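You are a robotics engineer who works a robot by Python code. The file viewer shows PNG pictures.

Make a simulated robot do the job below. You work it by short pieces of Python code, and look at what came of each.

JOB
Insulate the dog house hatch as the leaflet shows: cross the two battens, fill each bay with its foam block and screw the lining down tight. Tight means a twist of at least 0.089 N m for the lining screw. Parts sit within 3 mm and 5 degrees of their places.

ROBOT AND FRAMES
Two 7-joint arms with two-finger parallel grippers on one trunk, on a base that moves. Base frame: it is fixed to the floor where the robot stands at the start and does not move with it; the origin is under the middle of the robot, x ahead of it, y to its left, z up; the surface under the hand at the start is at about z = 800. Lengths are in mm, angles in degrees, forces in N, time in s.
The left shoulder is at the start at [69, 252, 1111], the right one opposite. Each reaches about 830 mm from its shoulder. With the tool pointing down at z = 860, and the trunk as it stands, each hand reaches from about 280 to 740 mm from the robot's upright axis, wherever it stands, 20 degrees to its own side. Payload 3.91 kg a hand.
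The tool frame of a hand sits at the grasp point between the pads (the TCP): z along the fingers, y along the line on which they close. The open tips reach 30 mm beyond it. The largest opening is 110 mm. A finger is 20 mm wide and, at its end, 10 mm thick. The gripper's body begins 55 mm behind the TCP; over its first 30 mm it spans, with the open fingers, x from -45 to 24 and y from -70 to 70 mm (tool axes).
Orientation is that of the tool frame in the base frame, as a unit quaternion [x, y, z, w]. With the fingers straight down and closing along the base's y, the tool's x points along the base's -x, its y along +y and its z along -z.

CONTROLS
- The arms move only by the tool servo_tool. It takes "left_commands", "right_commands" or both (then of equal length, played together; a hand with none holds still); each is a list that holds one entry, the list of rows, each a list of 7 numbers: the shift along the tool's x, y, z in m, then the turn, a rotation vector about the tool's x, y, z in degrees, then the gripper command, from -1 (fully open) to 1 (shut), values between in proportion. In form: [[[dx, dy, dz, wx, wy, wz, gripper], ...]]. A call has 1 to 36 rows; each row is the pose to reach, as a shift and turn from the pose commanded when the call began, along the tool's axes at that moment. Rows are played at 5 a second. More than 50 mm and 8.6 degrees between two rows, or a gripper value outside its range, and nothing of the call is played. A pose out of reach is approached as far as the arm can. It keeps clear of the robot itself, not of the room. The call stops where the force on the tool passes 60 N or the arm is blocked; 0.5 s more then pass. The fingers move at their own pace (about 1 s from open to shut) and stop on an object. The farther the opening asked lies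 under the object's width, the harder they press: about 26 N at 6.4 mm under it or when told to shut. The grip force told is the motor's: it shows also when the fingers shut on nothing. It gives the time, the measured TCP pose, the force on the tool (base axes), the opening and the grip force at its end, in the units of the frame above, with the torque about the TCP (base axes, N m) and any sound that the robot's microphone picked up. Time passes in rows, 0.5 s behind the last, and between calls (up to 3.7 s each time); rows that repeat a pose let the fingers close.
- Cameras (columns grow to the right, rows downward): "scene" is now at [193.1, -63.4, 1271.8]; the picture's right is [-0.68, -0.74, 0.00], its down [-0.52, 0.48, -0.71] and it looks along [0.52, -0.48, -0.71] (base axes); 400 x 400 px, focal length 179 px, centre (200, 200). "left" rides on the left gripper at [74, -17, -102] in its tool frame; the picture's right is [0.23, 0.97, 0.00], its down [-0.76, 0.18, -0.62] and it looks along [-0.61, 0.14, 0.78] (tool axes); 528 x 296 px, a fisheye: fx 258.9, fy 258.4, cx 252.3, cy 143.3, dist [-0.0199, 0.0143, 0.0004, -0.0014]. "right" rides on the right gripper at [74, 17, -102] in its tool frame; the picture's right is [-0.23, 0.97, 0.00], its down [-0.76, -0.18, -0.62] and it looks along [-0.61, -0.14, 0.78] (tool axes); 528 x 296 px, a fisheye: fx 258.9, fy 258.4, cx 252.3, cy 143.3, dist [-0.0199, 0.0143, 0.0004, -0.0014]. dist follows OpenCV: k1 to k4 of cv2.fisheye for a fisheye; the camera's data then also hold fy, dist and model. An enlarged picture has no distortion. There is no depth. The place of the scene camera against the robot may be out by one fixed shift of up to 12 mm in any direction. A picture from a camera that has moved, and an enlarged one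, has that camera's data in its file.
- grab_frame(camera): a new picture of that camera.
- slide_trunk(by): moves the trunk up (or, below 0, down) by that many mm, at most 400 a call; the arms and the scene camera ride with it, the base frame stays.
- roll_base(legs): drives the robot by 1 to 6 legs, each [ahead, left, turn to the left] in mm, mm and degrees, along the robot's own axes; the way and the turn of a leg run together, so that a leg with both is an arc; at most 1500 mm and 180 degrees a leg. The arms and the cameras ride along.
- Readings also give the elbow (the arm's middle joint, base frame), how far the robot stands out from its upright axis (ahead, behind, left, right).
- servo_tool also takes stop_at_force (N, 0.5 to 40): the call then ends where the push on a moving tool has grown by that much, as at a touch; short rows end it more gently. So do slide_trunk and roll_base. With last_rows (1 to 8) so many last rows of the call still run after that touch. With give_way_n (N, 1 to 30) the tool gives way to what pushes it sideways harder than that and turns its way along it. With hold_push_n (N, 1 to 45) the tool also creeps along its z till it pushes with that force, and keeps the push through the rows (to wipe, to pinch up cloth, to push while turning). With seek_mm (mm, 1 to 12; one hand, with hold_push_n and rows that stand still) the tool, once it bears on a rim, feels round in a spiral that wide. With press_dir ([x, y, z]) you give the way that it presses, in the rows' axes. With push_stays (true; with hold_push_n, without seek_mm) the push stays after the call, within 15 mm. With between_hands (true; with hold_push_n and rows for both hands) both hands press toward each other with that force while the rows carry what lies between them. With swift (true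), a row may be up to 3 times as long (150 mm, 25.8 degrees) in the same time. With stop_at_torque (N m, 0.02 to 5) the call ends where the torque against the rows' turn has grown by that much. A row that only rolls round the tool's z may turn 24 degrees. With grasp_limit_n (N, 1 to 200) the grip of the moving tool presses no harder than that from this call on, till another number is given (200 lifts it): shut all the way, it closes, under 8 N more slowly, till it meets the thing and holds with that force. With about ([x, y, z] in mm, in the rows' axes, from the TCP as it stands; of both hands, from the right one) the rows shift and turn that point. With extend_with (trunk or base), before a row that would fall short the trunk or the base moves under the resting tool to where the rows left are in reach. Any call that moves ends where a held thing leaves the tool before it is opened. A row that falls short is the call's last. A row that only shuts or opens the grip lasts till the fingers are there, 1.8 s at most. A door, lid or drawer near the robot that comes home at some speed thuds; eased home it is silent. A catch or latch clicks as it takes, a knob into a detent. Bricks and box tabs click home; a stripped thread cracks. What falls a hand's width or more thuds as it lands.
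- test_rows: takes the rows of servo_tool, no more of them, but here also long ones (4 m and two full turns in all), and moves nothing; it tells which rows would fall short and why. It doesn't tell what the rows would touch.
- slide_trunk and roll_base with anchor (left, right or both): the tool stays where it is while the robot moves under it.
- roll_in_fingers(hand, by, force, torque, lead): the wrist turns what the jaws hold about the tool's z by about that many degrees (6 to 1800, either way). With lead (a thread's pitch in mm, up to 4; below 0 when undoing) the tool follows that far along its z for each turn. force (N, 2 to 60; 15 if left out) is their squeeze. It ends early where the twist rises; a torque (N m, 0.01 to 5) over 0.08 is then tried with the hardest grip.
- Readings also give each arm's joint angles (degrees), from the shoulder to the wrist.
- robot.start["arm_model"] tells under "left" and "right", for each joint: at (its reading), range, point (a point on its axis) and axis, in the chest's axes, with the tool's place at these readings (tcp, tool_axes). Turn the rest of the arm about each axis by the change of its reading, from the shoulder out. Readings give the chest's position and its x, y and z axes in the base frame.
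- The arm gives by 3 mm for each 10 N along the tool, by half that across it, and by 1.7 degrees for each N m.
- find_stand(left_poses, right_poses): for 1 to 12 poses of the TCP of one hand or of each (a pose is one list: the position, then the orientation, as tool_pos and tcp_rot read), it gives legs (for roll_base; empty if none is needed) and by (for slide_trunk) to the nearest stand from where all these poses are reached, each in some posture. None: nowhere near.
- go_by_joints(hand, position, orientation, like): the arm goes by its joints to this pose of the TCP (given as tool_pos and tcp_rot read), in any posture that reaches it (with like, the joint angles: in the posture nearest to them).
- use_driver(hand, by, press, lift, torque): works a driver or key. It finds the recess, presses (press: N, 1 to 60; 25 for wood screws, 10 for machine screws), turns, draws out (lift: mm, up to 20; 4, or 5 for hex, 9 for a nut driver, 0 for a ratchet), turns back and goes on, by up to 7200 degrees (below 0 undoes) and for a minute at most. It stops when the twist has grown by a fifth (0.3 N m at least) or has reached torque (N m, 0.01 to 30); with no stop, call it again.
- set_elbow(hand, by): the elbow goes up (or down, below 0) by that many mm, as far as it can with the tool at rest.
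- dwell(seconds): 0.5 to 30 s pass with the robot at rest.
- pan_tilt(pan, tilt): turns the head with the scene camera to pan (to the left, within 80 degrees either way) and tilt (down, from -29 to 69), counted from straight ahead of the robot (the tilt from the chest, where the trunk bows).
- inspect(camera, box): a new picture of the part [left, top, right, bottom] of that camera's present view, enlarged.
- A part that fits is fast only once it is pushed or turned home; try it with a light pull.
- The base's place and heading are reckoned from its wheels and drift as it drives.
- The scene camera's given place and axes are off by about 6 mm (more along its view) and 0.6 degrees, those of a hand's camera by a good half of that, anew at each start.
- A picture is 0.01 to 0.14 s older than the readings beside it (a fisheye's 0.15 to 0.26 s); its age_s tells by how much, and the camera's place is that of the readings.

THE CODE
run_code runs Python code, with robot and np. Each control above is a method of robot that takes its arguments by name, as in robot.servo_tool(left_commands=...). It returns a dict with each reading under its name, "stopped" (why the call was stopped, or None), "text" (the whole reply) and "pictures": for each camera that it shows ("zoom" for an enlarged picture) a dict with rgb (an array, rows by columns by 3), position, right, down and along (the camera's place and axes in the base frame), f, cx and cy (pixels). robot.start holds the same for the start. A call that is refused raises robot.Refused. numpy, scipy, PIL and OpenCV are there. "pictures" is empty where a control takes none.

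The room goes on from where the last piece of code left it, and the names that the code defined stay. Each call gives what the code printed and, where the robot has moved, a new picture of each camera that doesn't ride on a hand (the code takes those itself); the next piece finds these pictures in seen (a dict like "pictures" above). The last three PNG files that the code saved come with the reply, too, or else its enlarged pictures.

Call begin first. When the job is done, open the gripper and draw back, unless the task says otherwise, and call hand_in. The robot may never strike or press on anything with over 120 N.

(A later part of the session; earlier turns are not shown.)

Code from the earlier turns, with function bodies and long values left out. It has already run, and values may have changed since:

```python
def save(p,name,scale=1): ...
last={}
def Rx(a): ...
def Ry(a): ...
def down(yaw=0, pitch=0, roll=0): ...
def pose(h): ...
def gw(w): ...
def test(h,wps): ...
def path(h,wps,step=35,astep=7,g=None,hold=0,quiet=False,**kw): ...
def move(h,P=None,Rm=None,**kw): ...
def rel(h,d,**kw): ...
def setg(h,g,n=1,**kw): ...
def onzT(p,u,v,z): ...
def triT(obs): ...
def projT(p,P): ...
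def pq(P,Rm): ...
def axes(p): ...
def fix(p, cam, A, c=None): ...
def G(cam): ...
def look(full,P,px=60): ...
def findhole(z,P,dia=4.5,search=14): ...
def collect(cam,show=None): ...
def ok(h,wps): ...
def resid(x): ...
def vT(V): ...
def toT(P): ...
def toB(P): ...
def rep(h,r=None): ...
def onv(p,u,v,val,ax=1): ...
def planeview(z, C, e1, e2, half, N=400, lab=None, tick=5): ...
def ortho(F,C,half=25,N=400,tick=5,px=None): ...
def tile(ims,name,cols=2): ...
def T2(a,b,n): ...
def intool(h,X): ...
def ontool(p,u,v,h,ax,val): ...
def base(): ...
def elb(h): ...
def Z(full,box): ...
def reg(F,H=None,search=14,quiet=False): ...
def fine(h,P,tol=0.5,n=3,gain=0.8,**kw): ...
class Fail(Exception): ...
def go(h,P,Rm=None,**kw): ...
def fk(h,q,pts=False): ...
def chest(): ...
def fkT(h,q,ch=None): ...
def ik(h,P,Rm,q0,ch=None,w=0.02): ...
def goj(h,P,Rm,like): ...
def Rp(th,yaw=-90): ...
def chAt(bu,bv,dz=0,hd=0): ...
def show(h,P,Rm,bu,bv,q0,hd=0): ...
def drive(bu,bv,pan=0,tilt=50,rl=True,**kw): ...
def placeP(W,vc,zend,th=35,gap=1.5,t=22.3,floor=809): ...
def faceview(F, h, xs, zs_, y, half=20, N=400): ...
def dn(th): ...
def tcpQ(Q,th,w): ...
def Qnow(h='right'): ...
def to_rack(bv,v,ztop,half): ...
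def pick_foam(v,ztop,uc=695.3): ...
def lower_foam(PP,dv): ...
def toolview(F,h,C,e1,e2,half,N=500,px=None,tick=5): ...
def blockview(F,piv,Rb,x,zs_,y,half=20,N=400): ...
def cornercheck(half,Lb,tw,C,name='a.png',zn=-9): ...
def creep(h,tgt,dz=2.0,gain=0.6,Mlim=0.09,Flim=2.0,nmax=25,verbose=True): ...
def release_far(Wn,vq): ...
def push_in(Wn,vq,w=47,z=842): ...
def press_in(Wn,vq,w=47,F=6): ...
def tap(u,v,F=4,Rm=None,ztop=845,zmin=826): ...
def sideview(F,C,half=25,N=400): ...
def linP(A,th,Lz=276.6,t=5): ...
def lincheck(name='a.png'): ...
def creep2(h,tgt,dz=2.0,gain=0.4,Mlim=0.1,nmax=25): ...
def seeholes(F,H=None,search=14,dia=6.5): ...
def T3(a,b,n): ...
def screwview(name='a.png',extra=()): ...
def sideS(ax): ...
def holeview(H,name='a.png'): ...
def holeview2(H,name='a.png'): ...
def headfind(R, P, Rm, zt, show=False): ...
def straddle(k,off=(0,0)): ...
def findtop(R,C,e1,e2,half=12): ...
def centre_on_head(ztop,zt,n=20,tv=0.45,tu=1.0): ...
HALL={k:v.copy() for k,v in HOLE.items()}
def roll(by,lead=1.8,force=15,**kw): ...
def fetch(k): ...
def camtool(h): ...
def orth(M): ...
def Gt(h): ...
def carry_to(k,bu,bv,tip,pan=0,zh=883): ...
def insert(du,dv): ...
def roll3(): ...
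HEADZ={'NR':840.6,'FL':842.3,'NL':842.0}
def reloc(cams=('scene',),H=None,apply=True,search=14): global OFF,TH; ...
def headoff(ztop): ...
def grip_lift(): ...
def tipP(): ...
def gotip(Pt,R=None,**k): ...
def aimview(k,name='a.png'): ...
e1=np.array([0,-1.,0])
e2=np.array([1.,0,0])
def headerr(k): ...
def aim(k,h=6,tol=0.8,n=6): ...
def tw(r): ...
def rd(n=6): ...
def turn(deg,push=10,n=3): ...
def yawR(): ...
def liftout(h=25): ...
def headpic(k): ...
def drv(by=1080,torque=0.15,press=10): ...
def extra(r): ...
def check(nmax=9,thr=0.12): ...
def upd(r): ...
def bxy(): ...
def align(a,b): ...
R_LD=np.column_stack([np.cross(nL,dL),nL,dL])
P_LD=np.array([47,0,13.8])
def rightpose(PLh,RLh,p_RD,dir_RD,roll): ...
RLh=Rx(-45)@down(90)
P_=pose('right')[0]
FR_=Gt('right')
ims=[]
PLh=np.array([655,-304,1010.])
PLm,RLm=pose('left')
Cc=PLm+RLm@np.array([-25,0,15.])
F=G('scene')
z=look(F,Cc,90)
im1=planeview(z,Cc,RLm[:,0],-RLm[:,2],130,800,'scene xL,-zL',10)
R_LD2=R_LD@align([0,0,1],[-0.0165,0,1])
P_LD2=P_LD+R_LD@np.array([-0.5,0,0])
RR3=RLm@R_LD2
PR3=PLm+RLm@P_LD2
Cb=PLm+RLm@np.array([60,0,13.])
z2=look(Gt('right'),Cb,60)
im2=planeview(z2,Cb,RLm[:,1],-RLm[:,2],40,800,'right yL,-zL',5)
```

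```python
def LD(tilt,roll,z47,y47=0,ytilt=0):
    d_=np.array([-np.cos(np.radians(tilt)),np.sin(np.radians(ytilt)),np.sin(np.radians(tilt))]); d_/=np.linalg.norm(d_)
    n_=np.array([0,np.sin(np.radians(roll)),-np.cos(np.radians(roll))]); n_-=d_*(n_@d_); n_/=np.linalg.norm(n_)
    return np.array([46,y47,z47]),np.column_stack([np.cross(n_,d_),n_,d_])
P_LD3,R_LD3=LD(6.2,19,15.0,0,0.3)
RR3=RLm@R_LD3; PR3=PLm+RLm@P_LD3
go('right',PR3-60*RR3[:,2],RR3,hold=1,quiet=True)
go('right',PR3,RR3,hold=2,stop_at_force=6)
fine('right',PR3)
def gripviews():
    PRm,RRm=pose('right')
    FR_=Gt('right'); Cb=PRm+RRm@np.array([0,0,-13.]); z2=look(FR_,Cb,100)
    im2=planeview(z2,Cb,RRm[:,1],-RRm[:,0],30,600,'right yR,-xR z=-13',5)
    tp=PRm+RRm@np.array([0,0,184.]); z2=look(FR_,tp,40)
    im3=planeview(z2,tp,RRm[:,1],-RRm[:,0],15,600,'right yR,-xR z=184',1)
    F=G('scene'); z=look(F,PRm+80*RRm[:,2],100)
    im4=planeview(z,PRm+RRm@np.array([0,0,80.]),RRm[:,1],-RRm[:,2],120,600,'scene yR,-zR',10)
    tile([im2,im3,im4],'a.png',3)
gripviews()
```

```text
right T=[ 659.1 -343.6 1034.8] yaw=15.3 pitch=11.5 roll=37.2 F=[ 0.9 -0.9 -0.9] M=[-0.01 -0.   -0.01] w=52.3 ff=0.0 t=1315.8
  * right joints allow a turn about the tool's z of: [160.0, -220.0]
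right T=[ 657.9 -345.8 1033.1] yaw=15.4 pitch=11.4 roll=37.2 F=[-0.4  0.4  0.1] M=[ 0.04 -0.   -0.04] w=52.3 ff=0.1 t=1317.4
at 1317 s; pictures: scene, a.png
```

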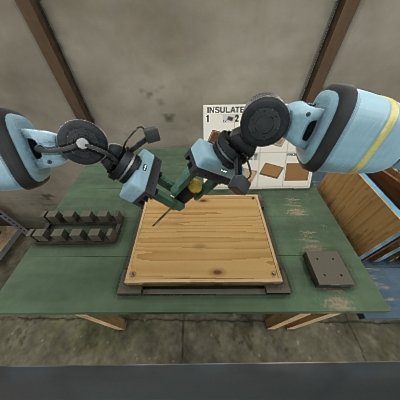

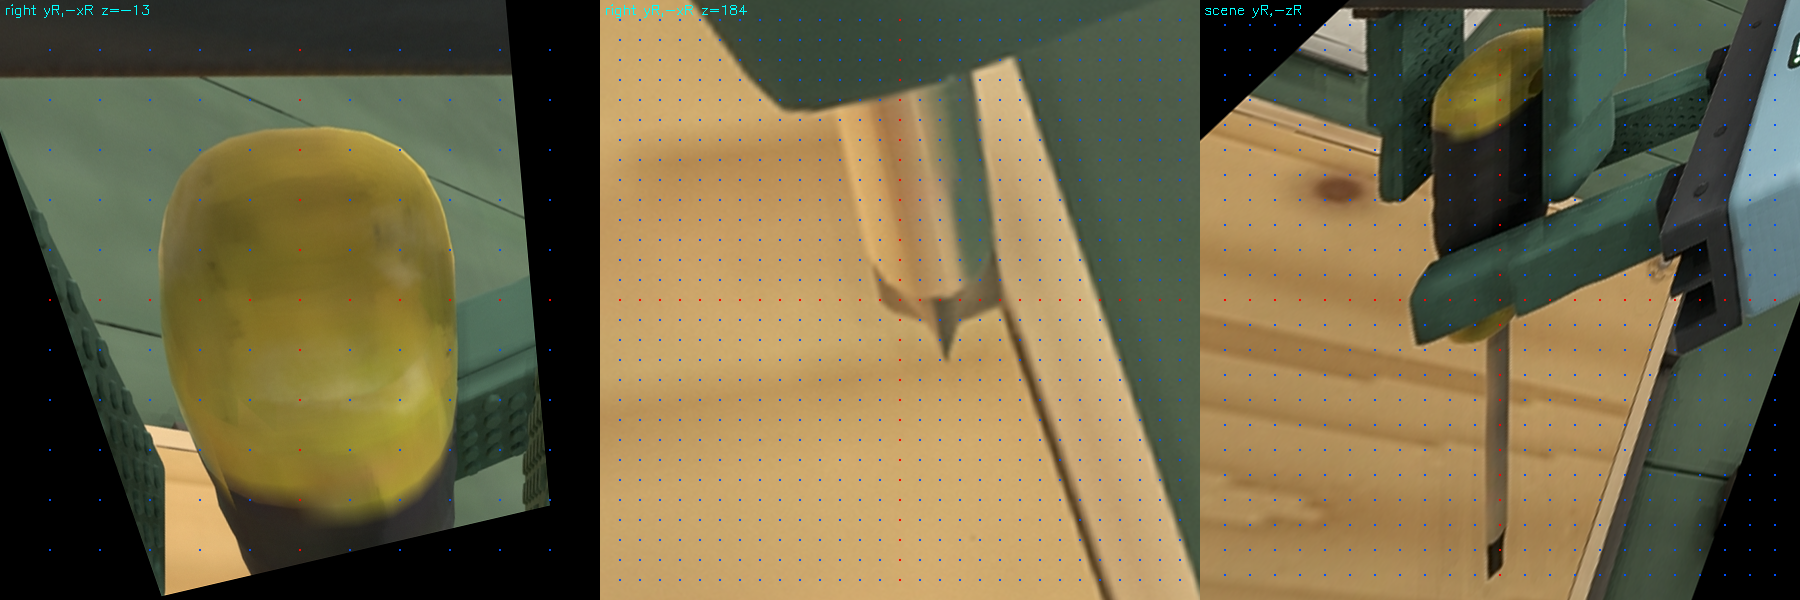

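```python
setg('right',gw(36),n=2,grasp_limit_n=200)
setg('right',1,n=3,grasp_limit_n=200)
rep('left')
assert 27<last['right_width']<34 and last['right_finger_force']>20
setg('left',gw(52),n=3)
PLm,RLm=pose('left')
go('left',PLm-70*RLm[:,2],RLm,hold=1,stop_at_force=8)
go('left',[600,-70,1100],down(90),hold=0,quiet=True)
go('right',[650,-420,1075],down(0),hold=2)
gripviews()
ims=[]
for yaw in (0,90,-90):
    go('right',[650,-400,1075],down(yaw),hold=2,quiet=True)
    PRm,RRm=pose('right'); F=G('scene')
    tp=PRm+RRm@np.array([0,0,180.])
    z=look(F,tp,30)
    ims.append(planeview(z,tp,np.array([0,-1.,0]),np.array([0,0,1.]),15,450,'yaw %d'%yaw,1))
go('right',[650,-420,1075],down(0),hold=0)
tile(ims,'b.png',3)
```

```text
right T=[ 657.9 -345.8 1033.3] yaw=15.4 pitch=11.4 roll=37.2 F=[ 0.9  0.1 -0.4] M=[0.01 0.   0.01] w=36.3 ff=0.1 t=1318.2
  * right joints allow a turn about the tool's z of: [160.0, -220.0]
right T=[ 657.9 -345.5 1033.5] yaw=15.4 pitch=11.4 roll=37.2 F=[-0.4 -0.1  0. ] M=[ 0.04  0.03 -0.03] w=29.4 ff=26.3 t=1319.2
  * right joints allow a turn about the tool's z of: [160.0, -220.0]
left T=[ 657.5 -301.9 1011.2] yaw=90.3 pitch=-44.8 roll=0.5 F=[-0.3 -0.8 -0.8] M=[0.02 0.01 0.04] w=31.3 ff=26.3 t=1319.2
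left T=[ 657.6 -301.9 1011.2] yaw=90.3 pitch=-44.8 roll=0.5 F=[ 0.8  0.2 -0.6] M=[-0.02  0.   -0.03] w=52.3 ff=0.1 t=1320.2
  * left joints allow a turn about the tool's z of: [140.0, -260.0]
left T=[ 654.5 -252.3 1059.1] yaw=90.3 pitch=-45.0 roll=0.4 F=[-0.1 -0.2  0.3] M=[ 0.03 -0.01  0.05] w=52.3 ff=0.1 t=1323.4
  * left joints allow a turn about the tool's z of: [140.0, -250.0]
right T=[ 650.3 -419.1 1075. ] yaw=0.2 pitch=0.0 roll=0.5 F=[-0.8 -0.3 -0.8] M=[-0.01  0.04 -0.01] w=29.4 ff=26.2 t=1328.0
  * right joints allow a turn about the tool's z of: [120.0, -250.0]
NOT OK right hand would fall short: row 6 (row 6: joint 7 at its end (1 is at the shoulder); short by 1.0 mm and 16.0 degrees; another posture of the arm reaches the last pose; with extend_with the robot looks for a place from which the rows are in reach)
Traceback (most recent call last):
  File "code181", line 13, in <module>
    go('right',[650,-400,1075],down(yaw),hold=2,quiet=True)
    ~~^^^^^^^^^^^^^^^^^^^^^^^^^^^^^^^^^^^^^^^^^^^^^^^^^^^^^
  File "code49", line 4, in go
    if not ok(h,[(P,Rm)]): raise Fail('unreachable')
                           ^^^^^^^^^^^^^^^^^^^^^^^^^
Fail: unreachable
at 1332 s; pictures: scene, a.png
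```

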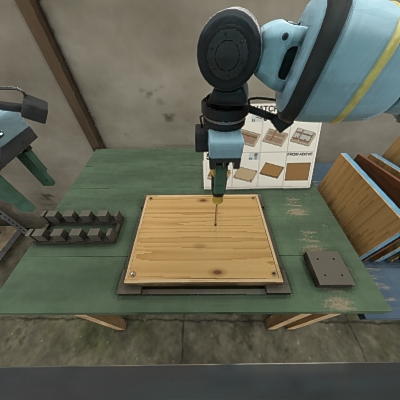

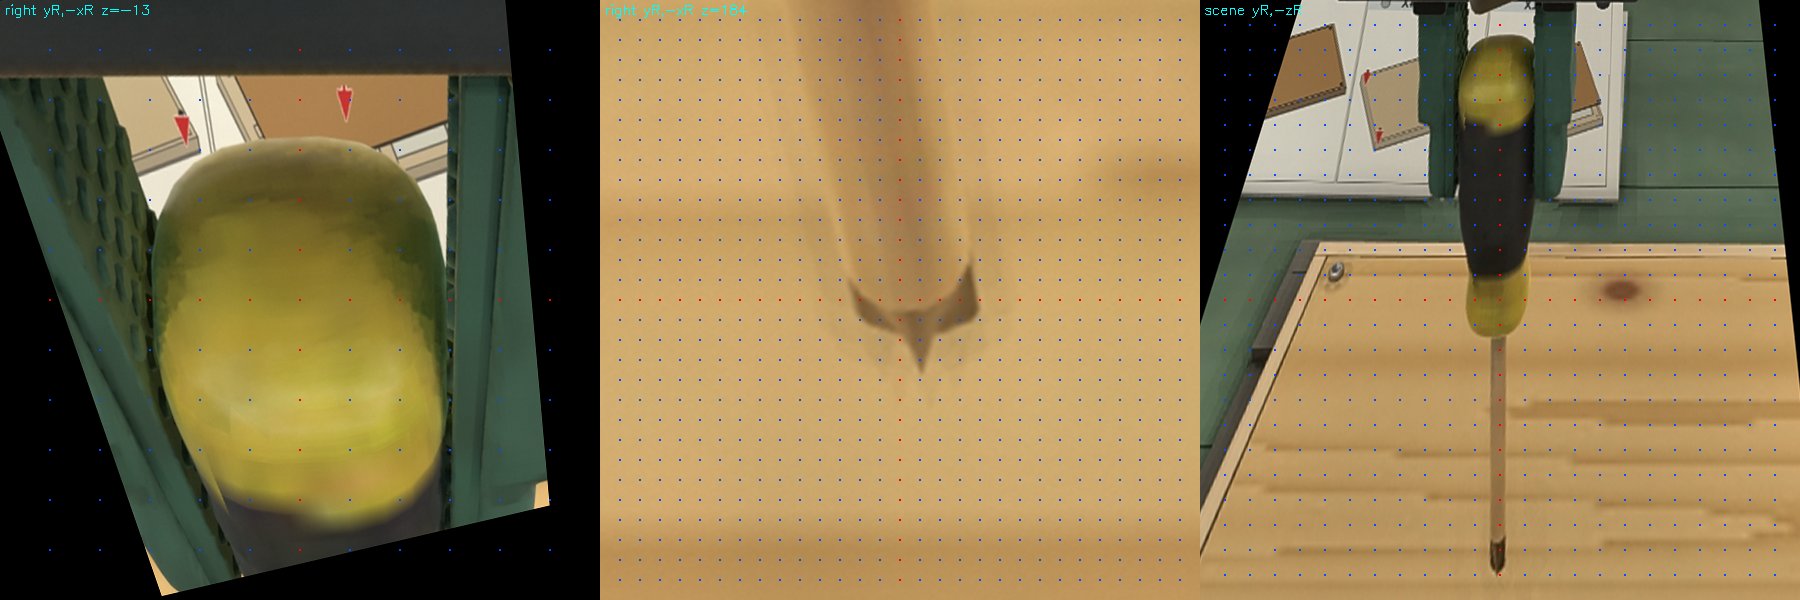

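```python
go('right',[650,-400,1075],down(0),hold=0,quiet=True)
go('right',[650,-400,1075],down(-80),hold=2,quiet=True)
PRm,RRm=pose('right'); F=G('scene'); tp=PRm+RRm@np.array([0,0,180.]); z=look(F,tp,30)
ims.append(planeview(z,tp,np.array([0,-1.,0]),np.array([0,0,1.]),15,450,'yaw -80',1))
go('right',[650,-420,1075],down(0),hold=0)
tile(ims,'b.png',3)
```

```text
right T=[ 651.6 -420.3 1072.2] yaw=0.2 pitch=0.1 roll=0.0 F=[-0.2  0.7 -1.2] M=[ 0.02 -0.02 -0.02] w=29.4 ff=25.8 t=1340.9
  * right joints allow a turn about the tool's z of: [120.0, -250.0]
at 1341 s; pictures: scene, b.png
```

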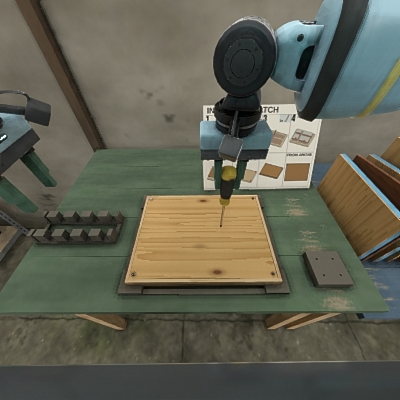

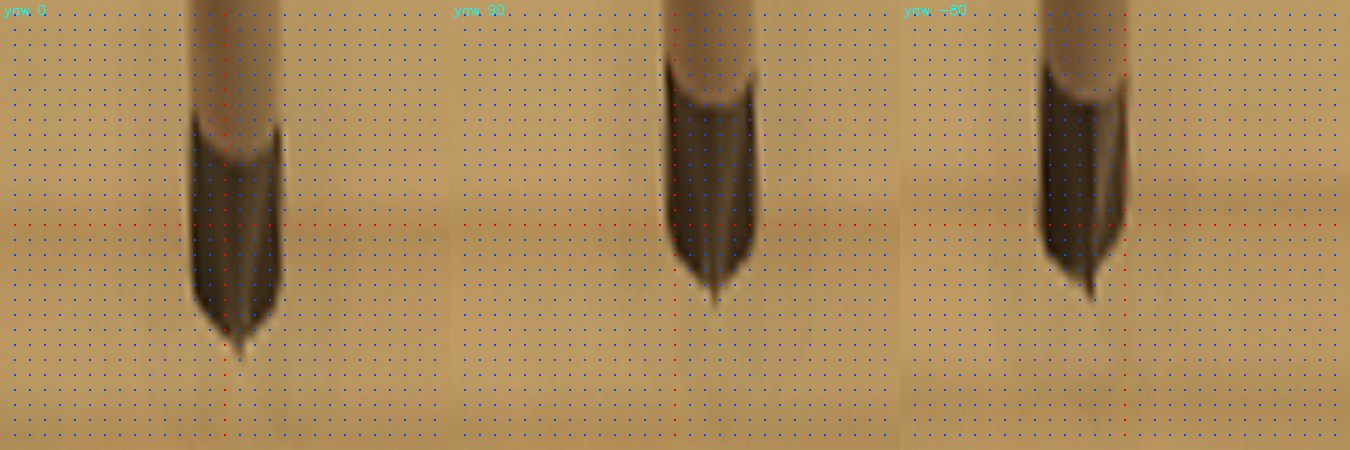

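```python
TIP=np.array([2.5,0.2,184.]); TIPC=np.array([1.9,0.9,184.]); axT=np.array([0.008,0,1.]); axT/=np.linalg.norm(axT)
H=HALL['FR']
gotip([H[0],H[1],880],hold=0,quiet=True)
gotip([H[0],H[1],HEADZ['FR']+16],hold=2,stop_at_force=5)
ims=headpic('FR'); tile(ims,'b.png',2)
elb('right')
im=aim('FR')
zz=aimview('FR')
```

```text
right T=[ 801.8 -551.1 1042.4] yaw=-0.0 pitch=0.1 roll=0.1 F=[ 0.4  0.5 -0.6] M=[-0.02 -0.02 -0.02] w=29.4 ff=25.7 t=1344.0
  * right joints allow a turn about the tool's z of: [130.0, -210.0]
right elbow [ 551. -731. 1214.] joints [128.3, 24.9, -98.2, 66.3, 101.6, -92.0, 41.0] chest [ 224. -364. 1157.]
FR head-tip [  3.04  -1.39 -17.8 ] score 0.57
FR head-tip [-0.76 -0.61 -6.  ] score 0.62
FR head-tip [ 0.05 -0.53 -6.  ] score 0.48
tip-head [1.43 0.05 6.  ]
at 1346 s; pictures: scene, b.png, a.png
```

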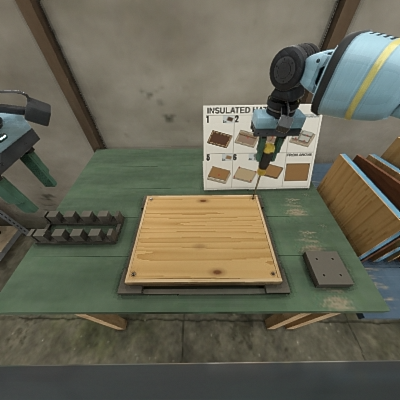

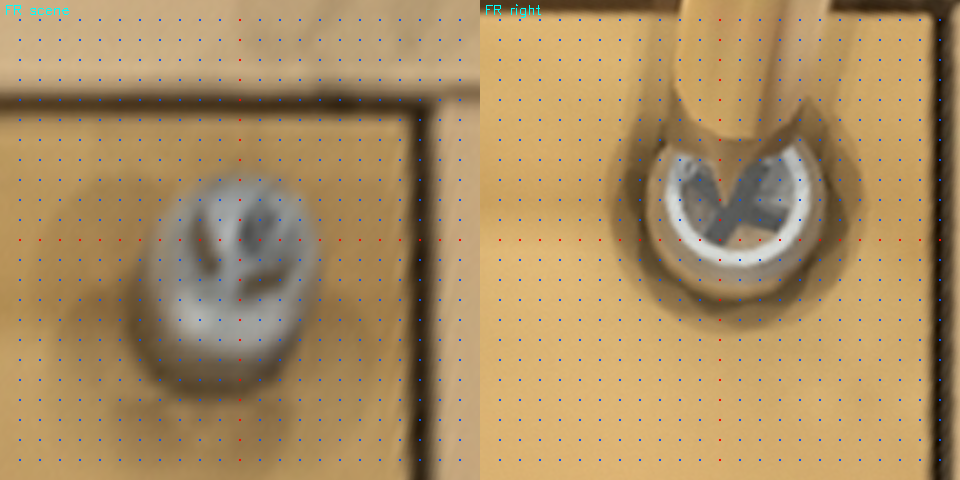

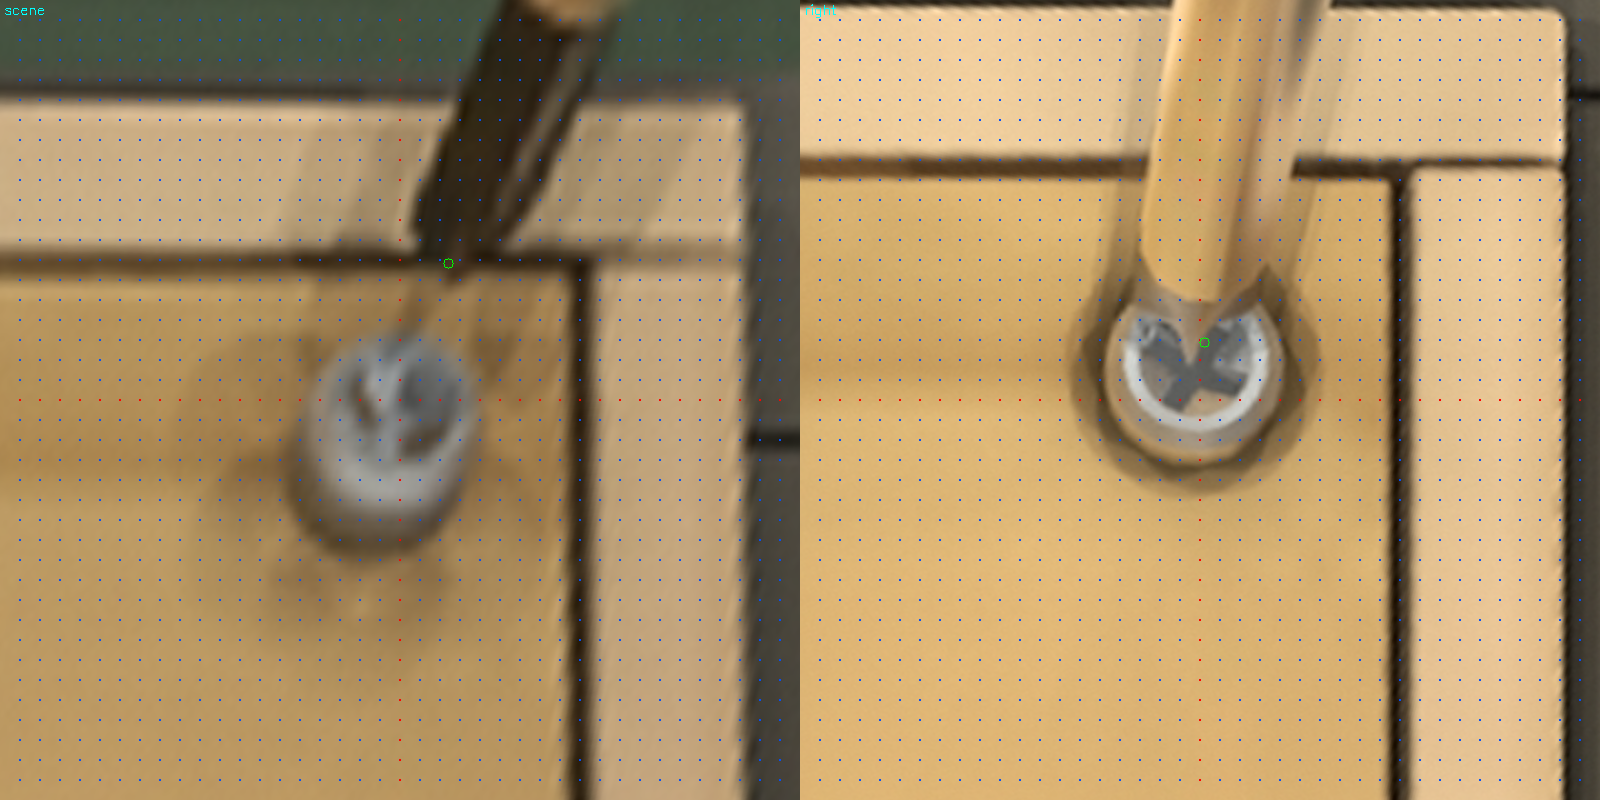

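```python
r=drv(by=45,torque=0.12)
zz=aimview('FR')
```

```text
['t: 1367.0', 'turned: 4.0', 'stopped: the twist has grown']
right T=[ 800.6 -549.2 1020.9] yaw=57.9 pitch=0.7 roll=-0.6 F=[-0.4  0.8 -0.2] M=[ 0.06  0.11 -0.02] w=29.4 ff=26.6 t=1367.0
right elbow [ 555. -734. 1192.] joints [123.0, 25.8, -93.4, 68.1, 96.1, -91.8, -15.5] chest [ 222. -364. 1160.]
tip [ 801.8 -550.4  836.9]
tip-head [ 0.75 -0.18 -3.71]
at 1367 s; pictures: scene, a.png
```

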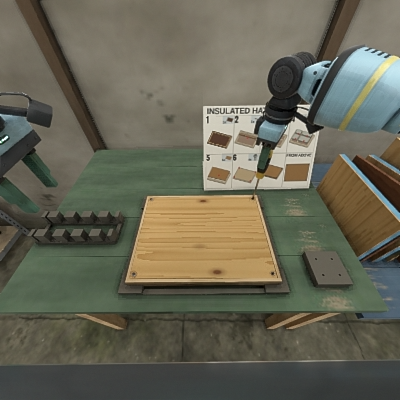

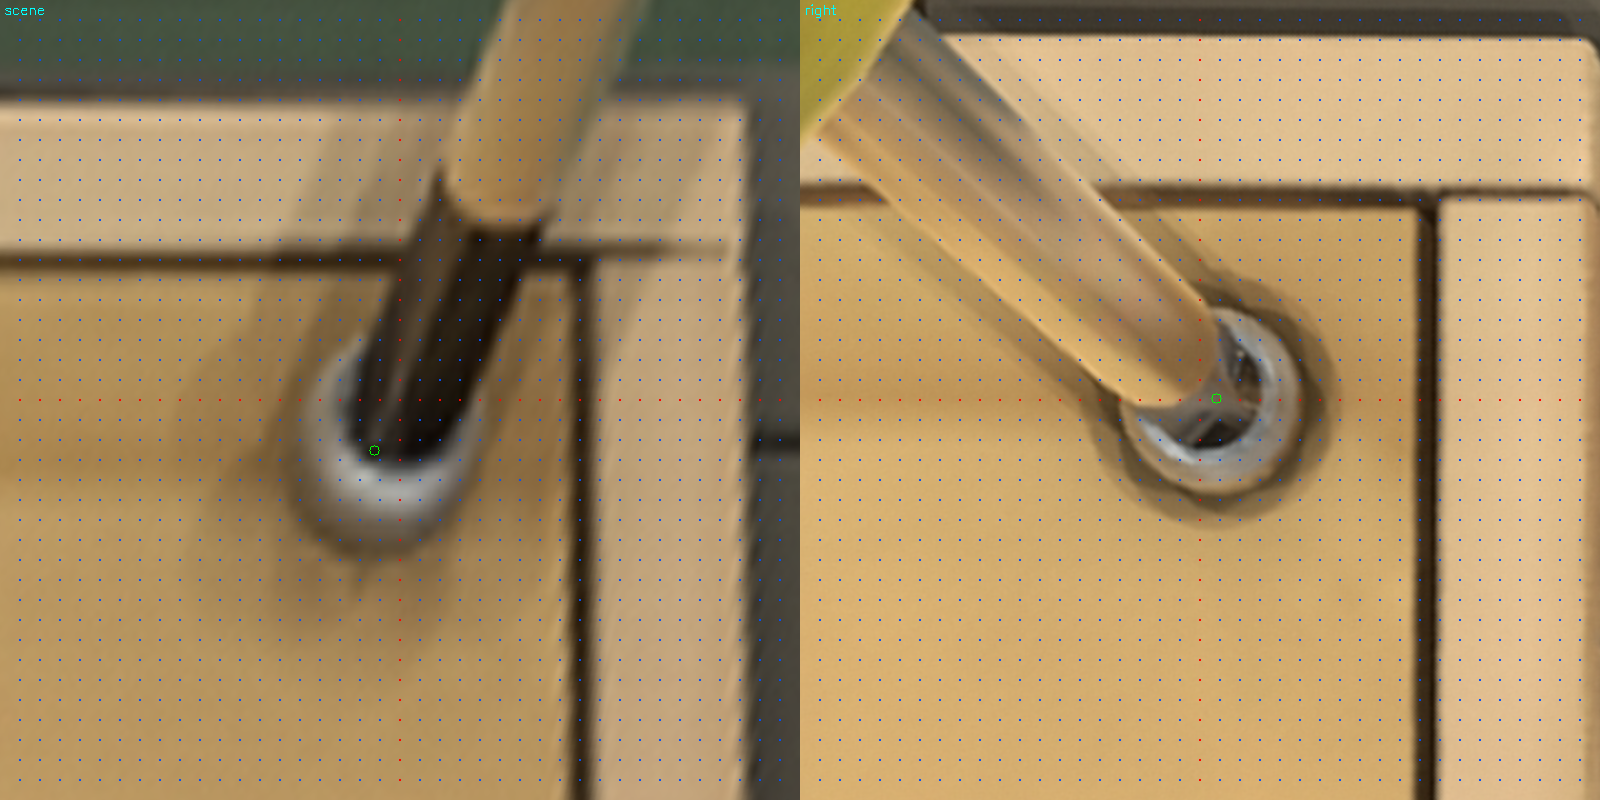

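```python
def check(nmax=9,thr=0.12,st=2):
    r=robot.servo_tool(right_commands=[[[0,0,0,0,0,0,1]]*8],hold_push_n=10); upd(r)
    print('pressed',np.round(tw(r)[0],3),tw(r)[1].round(1),tipP().round(1))
    prev=0
    for i in range(nmax):
        r=turn(st,n=1); a,Fv=tw(r)
        print(i,'yaw',round(yawR(),1),'twist',round(-a,3),Fv.round(1),tipP().round(1))
        if (-a>thr and prev>thr) or -a>0.19: break
        prev=-a
def unload(deg=5):
    r=turn(-deg,push=4,n=3); a,Fv=tw(r); print('unloaded: twist',round(-a,3),Fv.round(1))
def liftout():
    for h_ in (3,3,4,15):
        r=robot.servo_tool(right_commands=[[[*(-axT*h_/2000),0,0,0,1],[*(-axT*h_/1000),0,0,0,1],[*(-axT*h_/1000),0,0,0,1]]]); upd(r)
        a,Fv=tw(r); print('lift',tipP().round(1),Fv.round(1),round(-a,3))
        if Fv[2]<-2.5: raise Fail('tip sticks')
    assert tipP()[2]>850
check(); unload(); liftout()
ims=headpic('FR'); tile(ims,'b.png',2)
```

```text
pressed -0.022 [-1.   0.3 10.6] [ 801.4 -549.4  835.6]
0 yaw 56.1 twist 0.03 [-1.   0.8 10.3] [ 801.8 -549.   836. ]
1 yaw 54.4 twist 0.361 [-1.8 -0.1  8.2] [ 802.  -549.3  836. ]
unloaded: twist -0.011 [-1.   1.4  3.2]
lift [ 801.7 -549.3  836. ] [-0.4  0.3  0.3] 0.02
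lift [ 802.9 -552.   839.1] [-0.3 -0.  -0.3] 0.01
lift [ 800.7 -550.   843.7] [-0.3  0.4 -0.5] -0.01
lift [ 802.6 -551.2  857.2] [-0.9 -0.4 -0.7] 0.01
at 1375 s; pictures: scene, b.png
```

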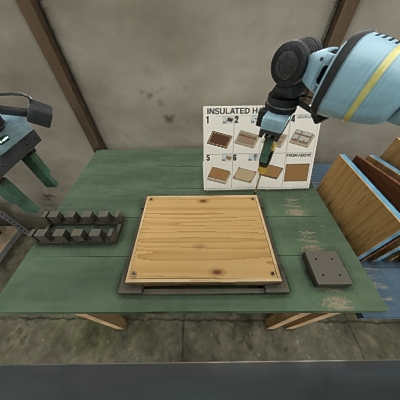

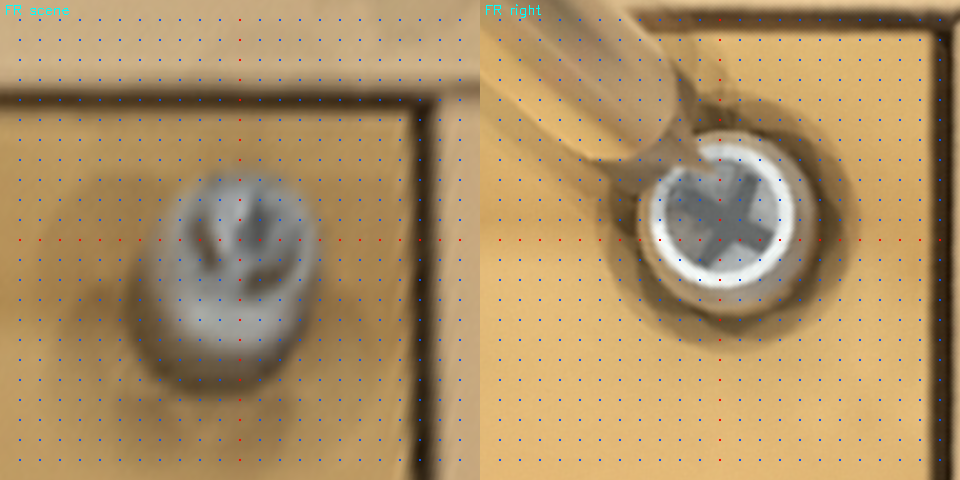

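```python
gotip([800,-550,890],pose('right')[1],hold=0,quiet=True)
gotip([660,-560,920],hold=0,quiet=True)
drive(130,-90,0,45)
rep('right'); elb('right')
H=HALL['NL']
gotip([H[0],H[1],885],hold=0,quiet=True)
gotip([H[0],H[1],HEADZ['NL']+16],hold=2,stop_at_force=5)
elb('right')
im=aim('NL')
zz=aimview('NL')
```

```text
NL head -0.3 1.9 0.72; FL head -0.2 0.8 0.33; FR head -1.1 1.6 0.24; NR head -1.2 1.9 0.72; dth -0.181 shift [-0.58  1.52]
base (array([132.1, -83. ]), np.float64(-0.46))
right T=[ 612.8 -281.7 1103.1] yaw=-0.4 pitch=0.1 roll=-0.1 F=[ 0.3  0.4 -1.2] M=[0.01 0.01 0.01] w=29.4 ff=26.4 t=1382.1
right elbow [ 448. -536. 1228.] joints [131.2, 41.2, -86.6, 102.3, 104.7, -100.9, 62.9] chest [ 174.  -84. 1162.]
right T=[ 544.6 -190.8 1041.1] yaw=-0.2 pitch=-0.0 roll=-0.4 F=[-0.4 -0.5  0.1] M=[0.03 0.   0.05] w=29.4 ff=26.5 t=1385.7
  * right joints allow a turn about the tool's z of: [90.0, -250.0]
right elbow [ 484. -488. 1210.] joints [126.0, 32.2, -87.8, 115.7, 101.6, -93.5, 83.8] chest [ 174.  -84. 1162.]
NL head-tip [ -0.93   0.95 -15.1 ] score 0.86
NL head-tip [ 1.64  0.56 -7.  ] score 0.53
NL head-tip [-2.72  0.45 -4.12] score 0.73
NL head-tip [ 0.9  -0.56 -7.2 ] score 0.49
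NL head-tip [ 0.    0.45 -6.6 ] score 0.58
tip-head [ 0.58 -0.03  6.59]
at 1389 s; pictures: scene, a.png
```

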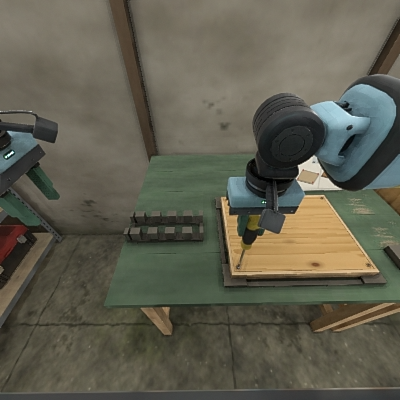

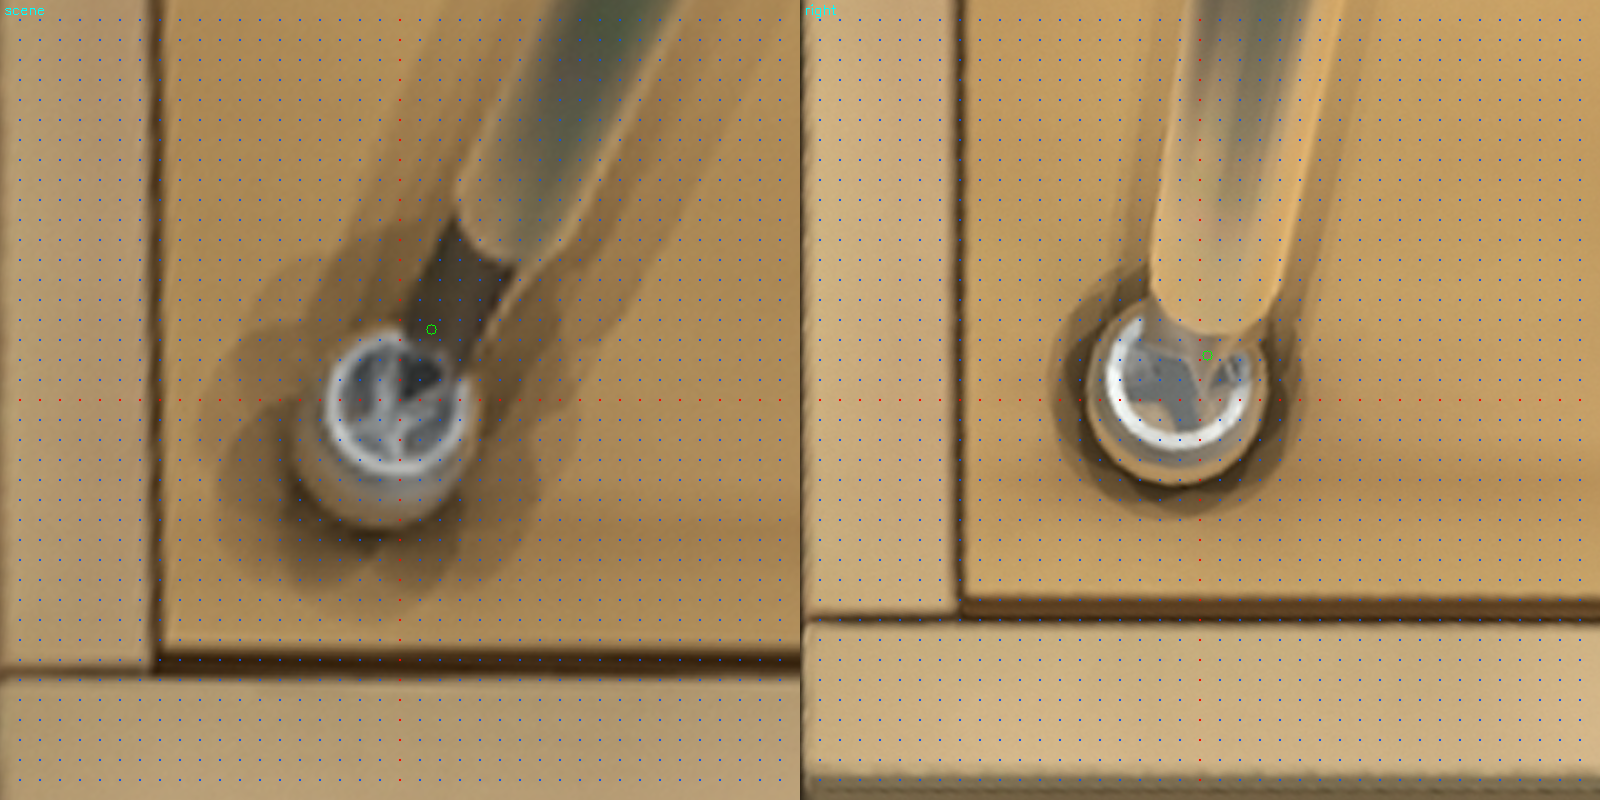

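```python
r=drv(by=1080,torque=0.18)
zz=aimview('NL')
```

```text
['t: 1445.6', 'turned: 122.0', 'stopped: the twist has grown']
right T=[ 539.6 -189.2 1019.8] yaw=-42.4 pitch=1.4 roll=-0.3 F=[ 0.5  0.4 -0.4] M=[-0.01  0.04  0.01] w=29.4 ff=26.0 t=1445.6
right elbow [ 489. -485. 1150.] joints [113.9, 30.8, -77.9, 117.7, 93.3, -101.8, 128.9] chest [ 175.  -83. 1162.]
tip [ 540.5 -191.3  835.8]
tip-head [ 0.58 -2.46 -6.2 ]
at 1446 s; pictures: scene, a.png
```

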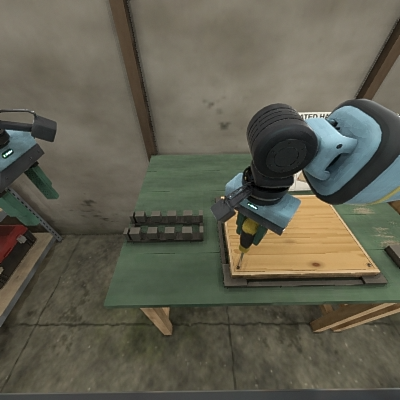

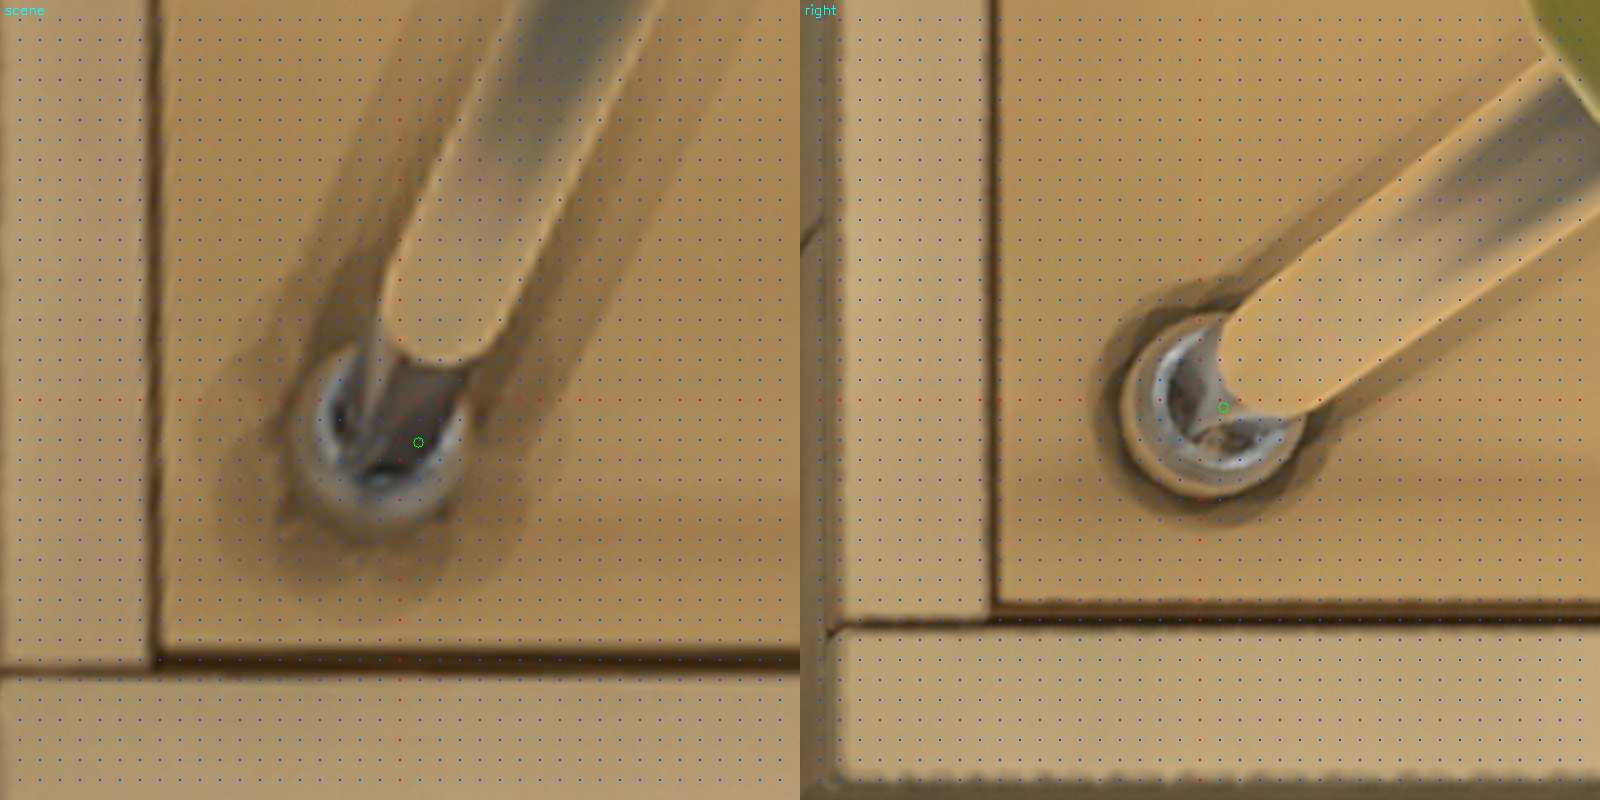

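```python
HEADZ['NL']=840.6
check(nmax=12,thr=0.14); unload(); liftout()
ims=headpic('NL'); tile(ims,'b.png',2)
```

```text
pressed -0.021 [-0.4 -0.7  9.1] [ 540.5 -191.2  835.8]
0 yaw -44.3 twist 0.052 [-0.5 -0.2  8.7] [ 542.4 -189.5  835.8]
1 yaw -45.7 twist 0.212 [ 0.  -0.5  8. ] [ 542.1 -189.8  835.8]
unloaded: twist 0.0 [0.5 0.4 1.5]
lift [ 541.8 -190.1  836.2] [ 0.5 -0.1 -0.6] 0.03
lift [ 541.8 -188.6  840.6] [ 0.1  0.3 -0.6] -0.02
lift [ 543.7 -188.6  843. ] [-0.6  0.2 -1. ] 0.03
lift [ 541.4 -190.4  858.5] [-0.8  0.1 -1.2] 0.01
at 1453 s; pictures: scene, b.png
```

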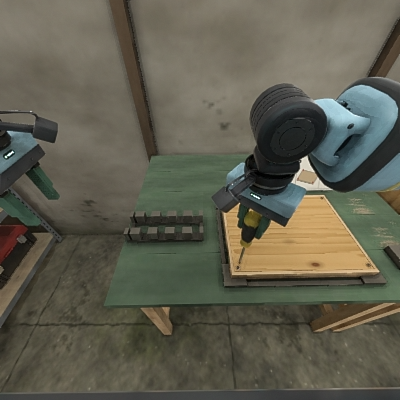

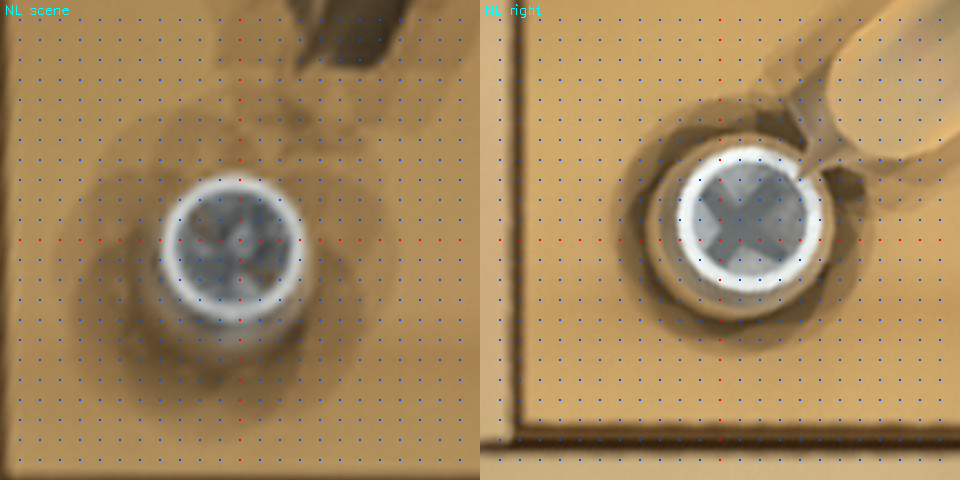

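```python
t_=tipP(); gotip([t_[0],t_[1],885],pose('right')[1],hold=0,quiet=True)
H=HALL['FL']
gotip([H[0],H[1],885],hold=0,quiet=True)
gotip([H[0],H[1],HEADZ['FL']+16],hold=2,stop_at_force=5)
r=robot.set_elbow(hand='right',by=60); upd(r); elb('right')
im=aim('FL')
zz=aimview('FL')
```

```text
right T=[ 804.4 -192.9 1042.9] yaw=0.0 pitch=-0.0 roll=0.2 F=[ 0.4  0.1 -0.8] M=[-0.01  0.03  0.04] w=29.3 ff=25.9 t=1457.8
  * right joints allow a turn about the tool's z of: [140.0, -190.0]
right elbow [ 513. -296. 1216.] joints [130.4, -2.9, -122.3, 26.0, 126.1, -90.0, 23.7] chest [ 176.  -83. 1157.]
FL head-tip [  0.31   2.98 -17.01] score 0.85
FL head-tip [ 0.2  -0.96 -5.41] score 0.35
FL head-tip [ 0.39 -1.   -6.39] score 0.39
FL head-tip [ 0.48  0.17 -5.21] score 0.43
tip-head [0.69 0.96 5.22]
at 1463 s; pictures: scene, a.png
```

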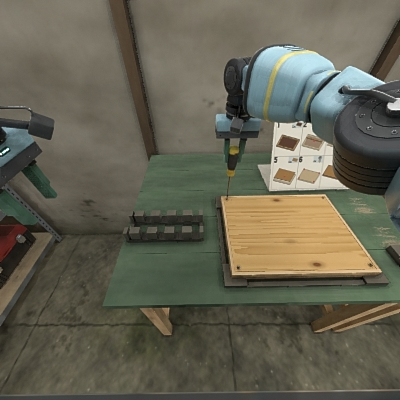

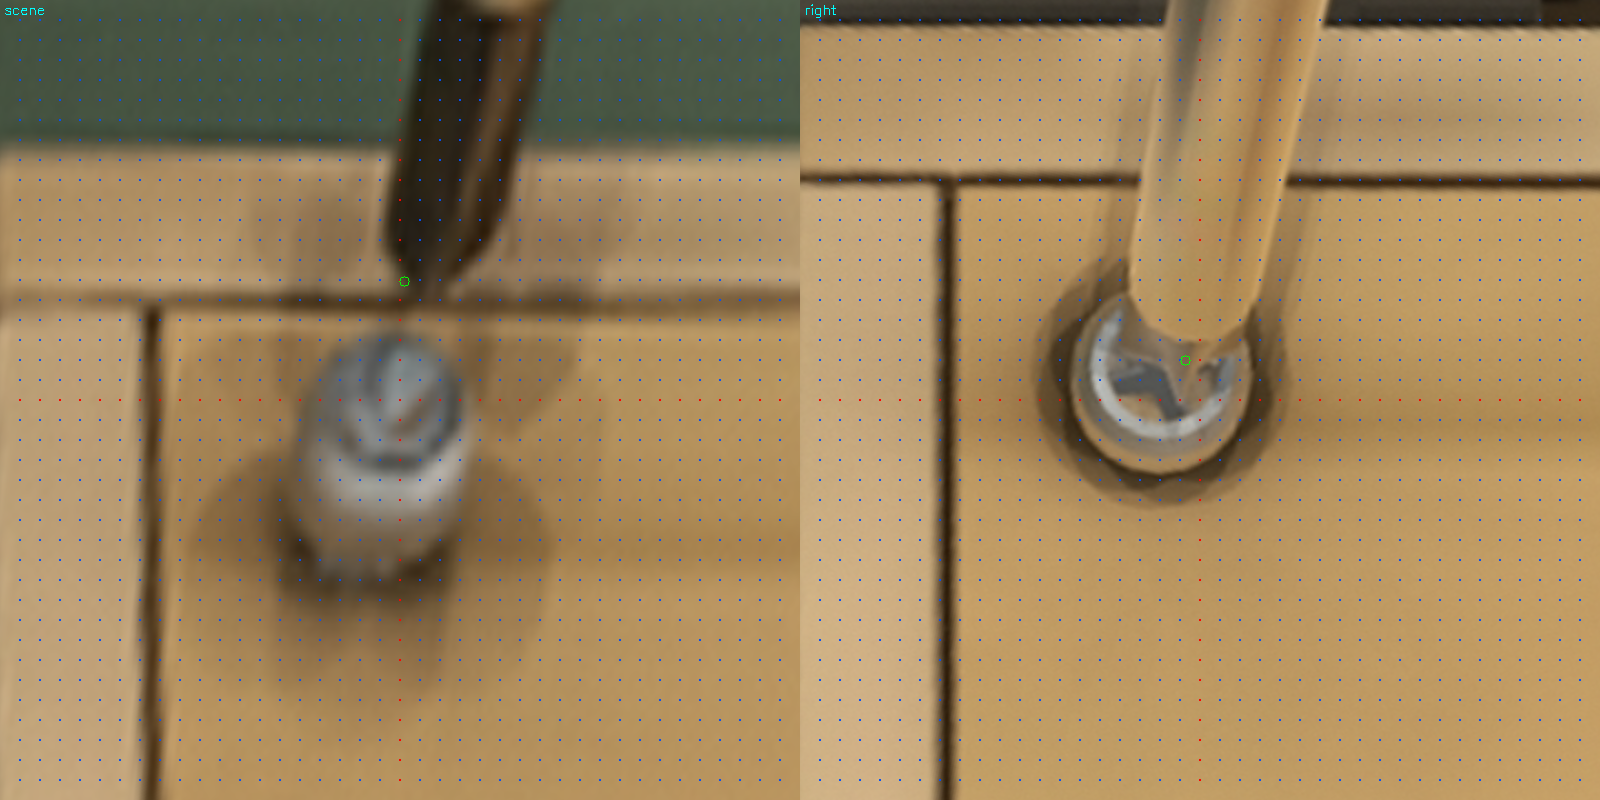

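```python
gotip([740,-200,900],hold=0,quiet=True)
drive(188,-83,0,48)
gotip([H[0],H[1],885],hold=0,quiet=True)
gotip([H[0],H[1],HEADZ['FL']+16],hold=2,stop_at_force=5)
elb('right')
TIPC=np.array([1.9,0.3,184.])
im=aim('FL')
zz=aimview('FL')
```

```text
NL head -0.1 0.2 0.69; FL head 2.1 0.7 0.26; FR head 0.7 0.5 0.34; NR head 0.4 -0.0 0.79; dth 0.096 shift [0.32 0.22]
base (array([184.3, -78.4]), np.float64(0.04))
right T=[ 805.2 -188.2 1043.3] yaw=-0.2 pitch=0.2 roll=-0.2 F=[-0.3 -0.  -0.3] M=[ 0.03 -0.05  0.  ] w=29.4 ff=25.9 t=1469.0
  * right joints allow a turn about the tool's z of: [140.0, -210.0]
right elbow [ 556. -369. 1273.] joints [140.7, 10.3, -123.2, 61.8, 125.3, -79.3, 40.8] chest [ 231.  -82. 1156.]
FL head-tip [  0.06   0.45 -17.  ] score 0.74
FL head-tip [-0.96 -2.36 -5.92] score 0.63
FL head-tip [-0.1   1.44 -5.1 ] score 0.46
FL head-tip [ 0.9  -0.36 -6.39] score 0.38
FL head-tip [ 0.21  0.09 -4.62] score 0.41
tip-head [ 1.22 -0.52  4.62]
at 1472 s; pictures: scene, a.png
```

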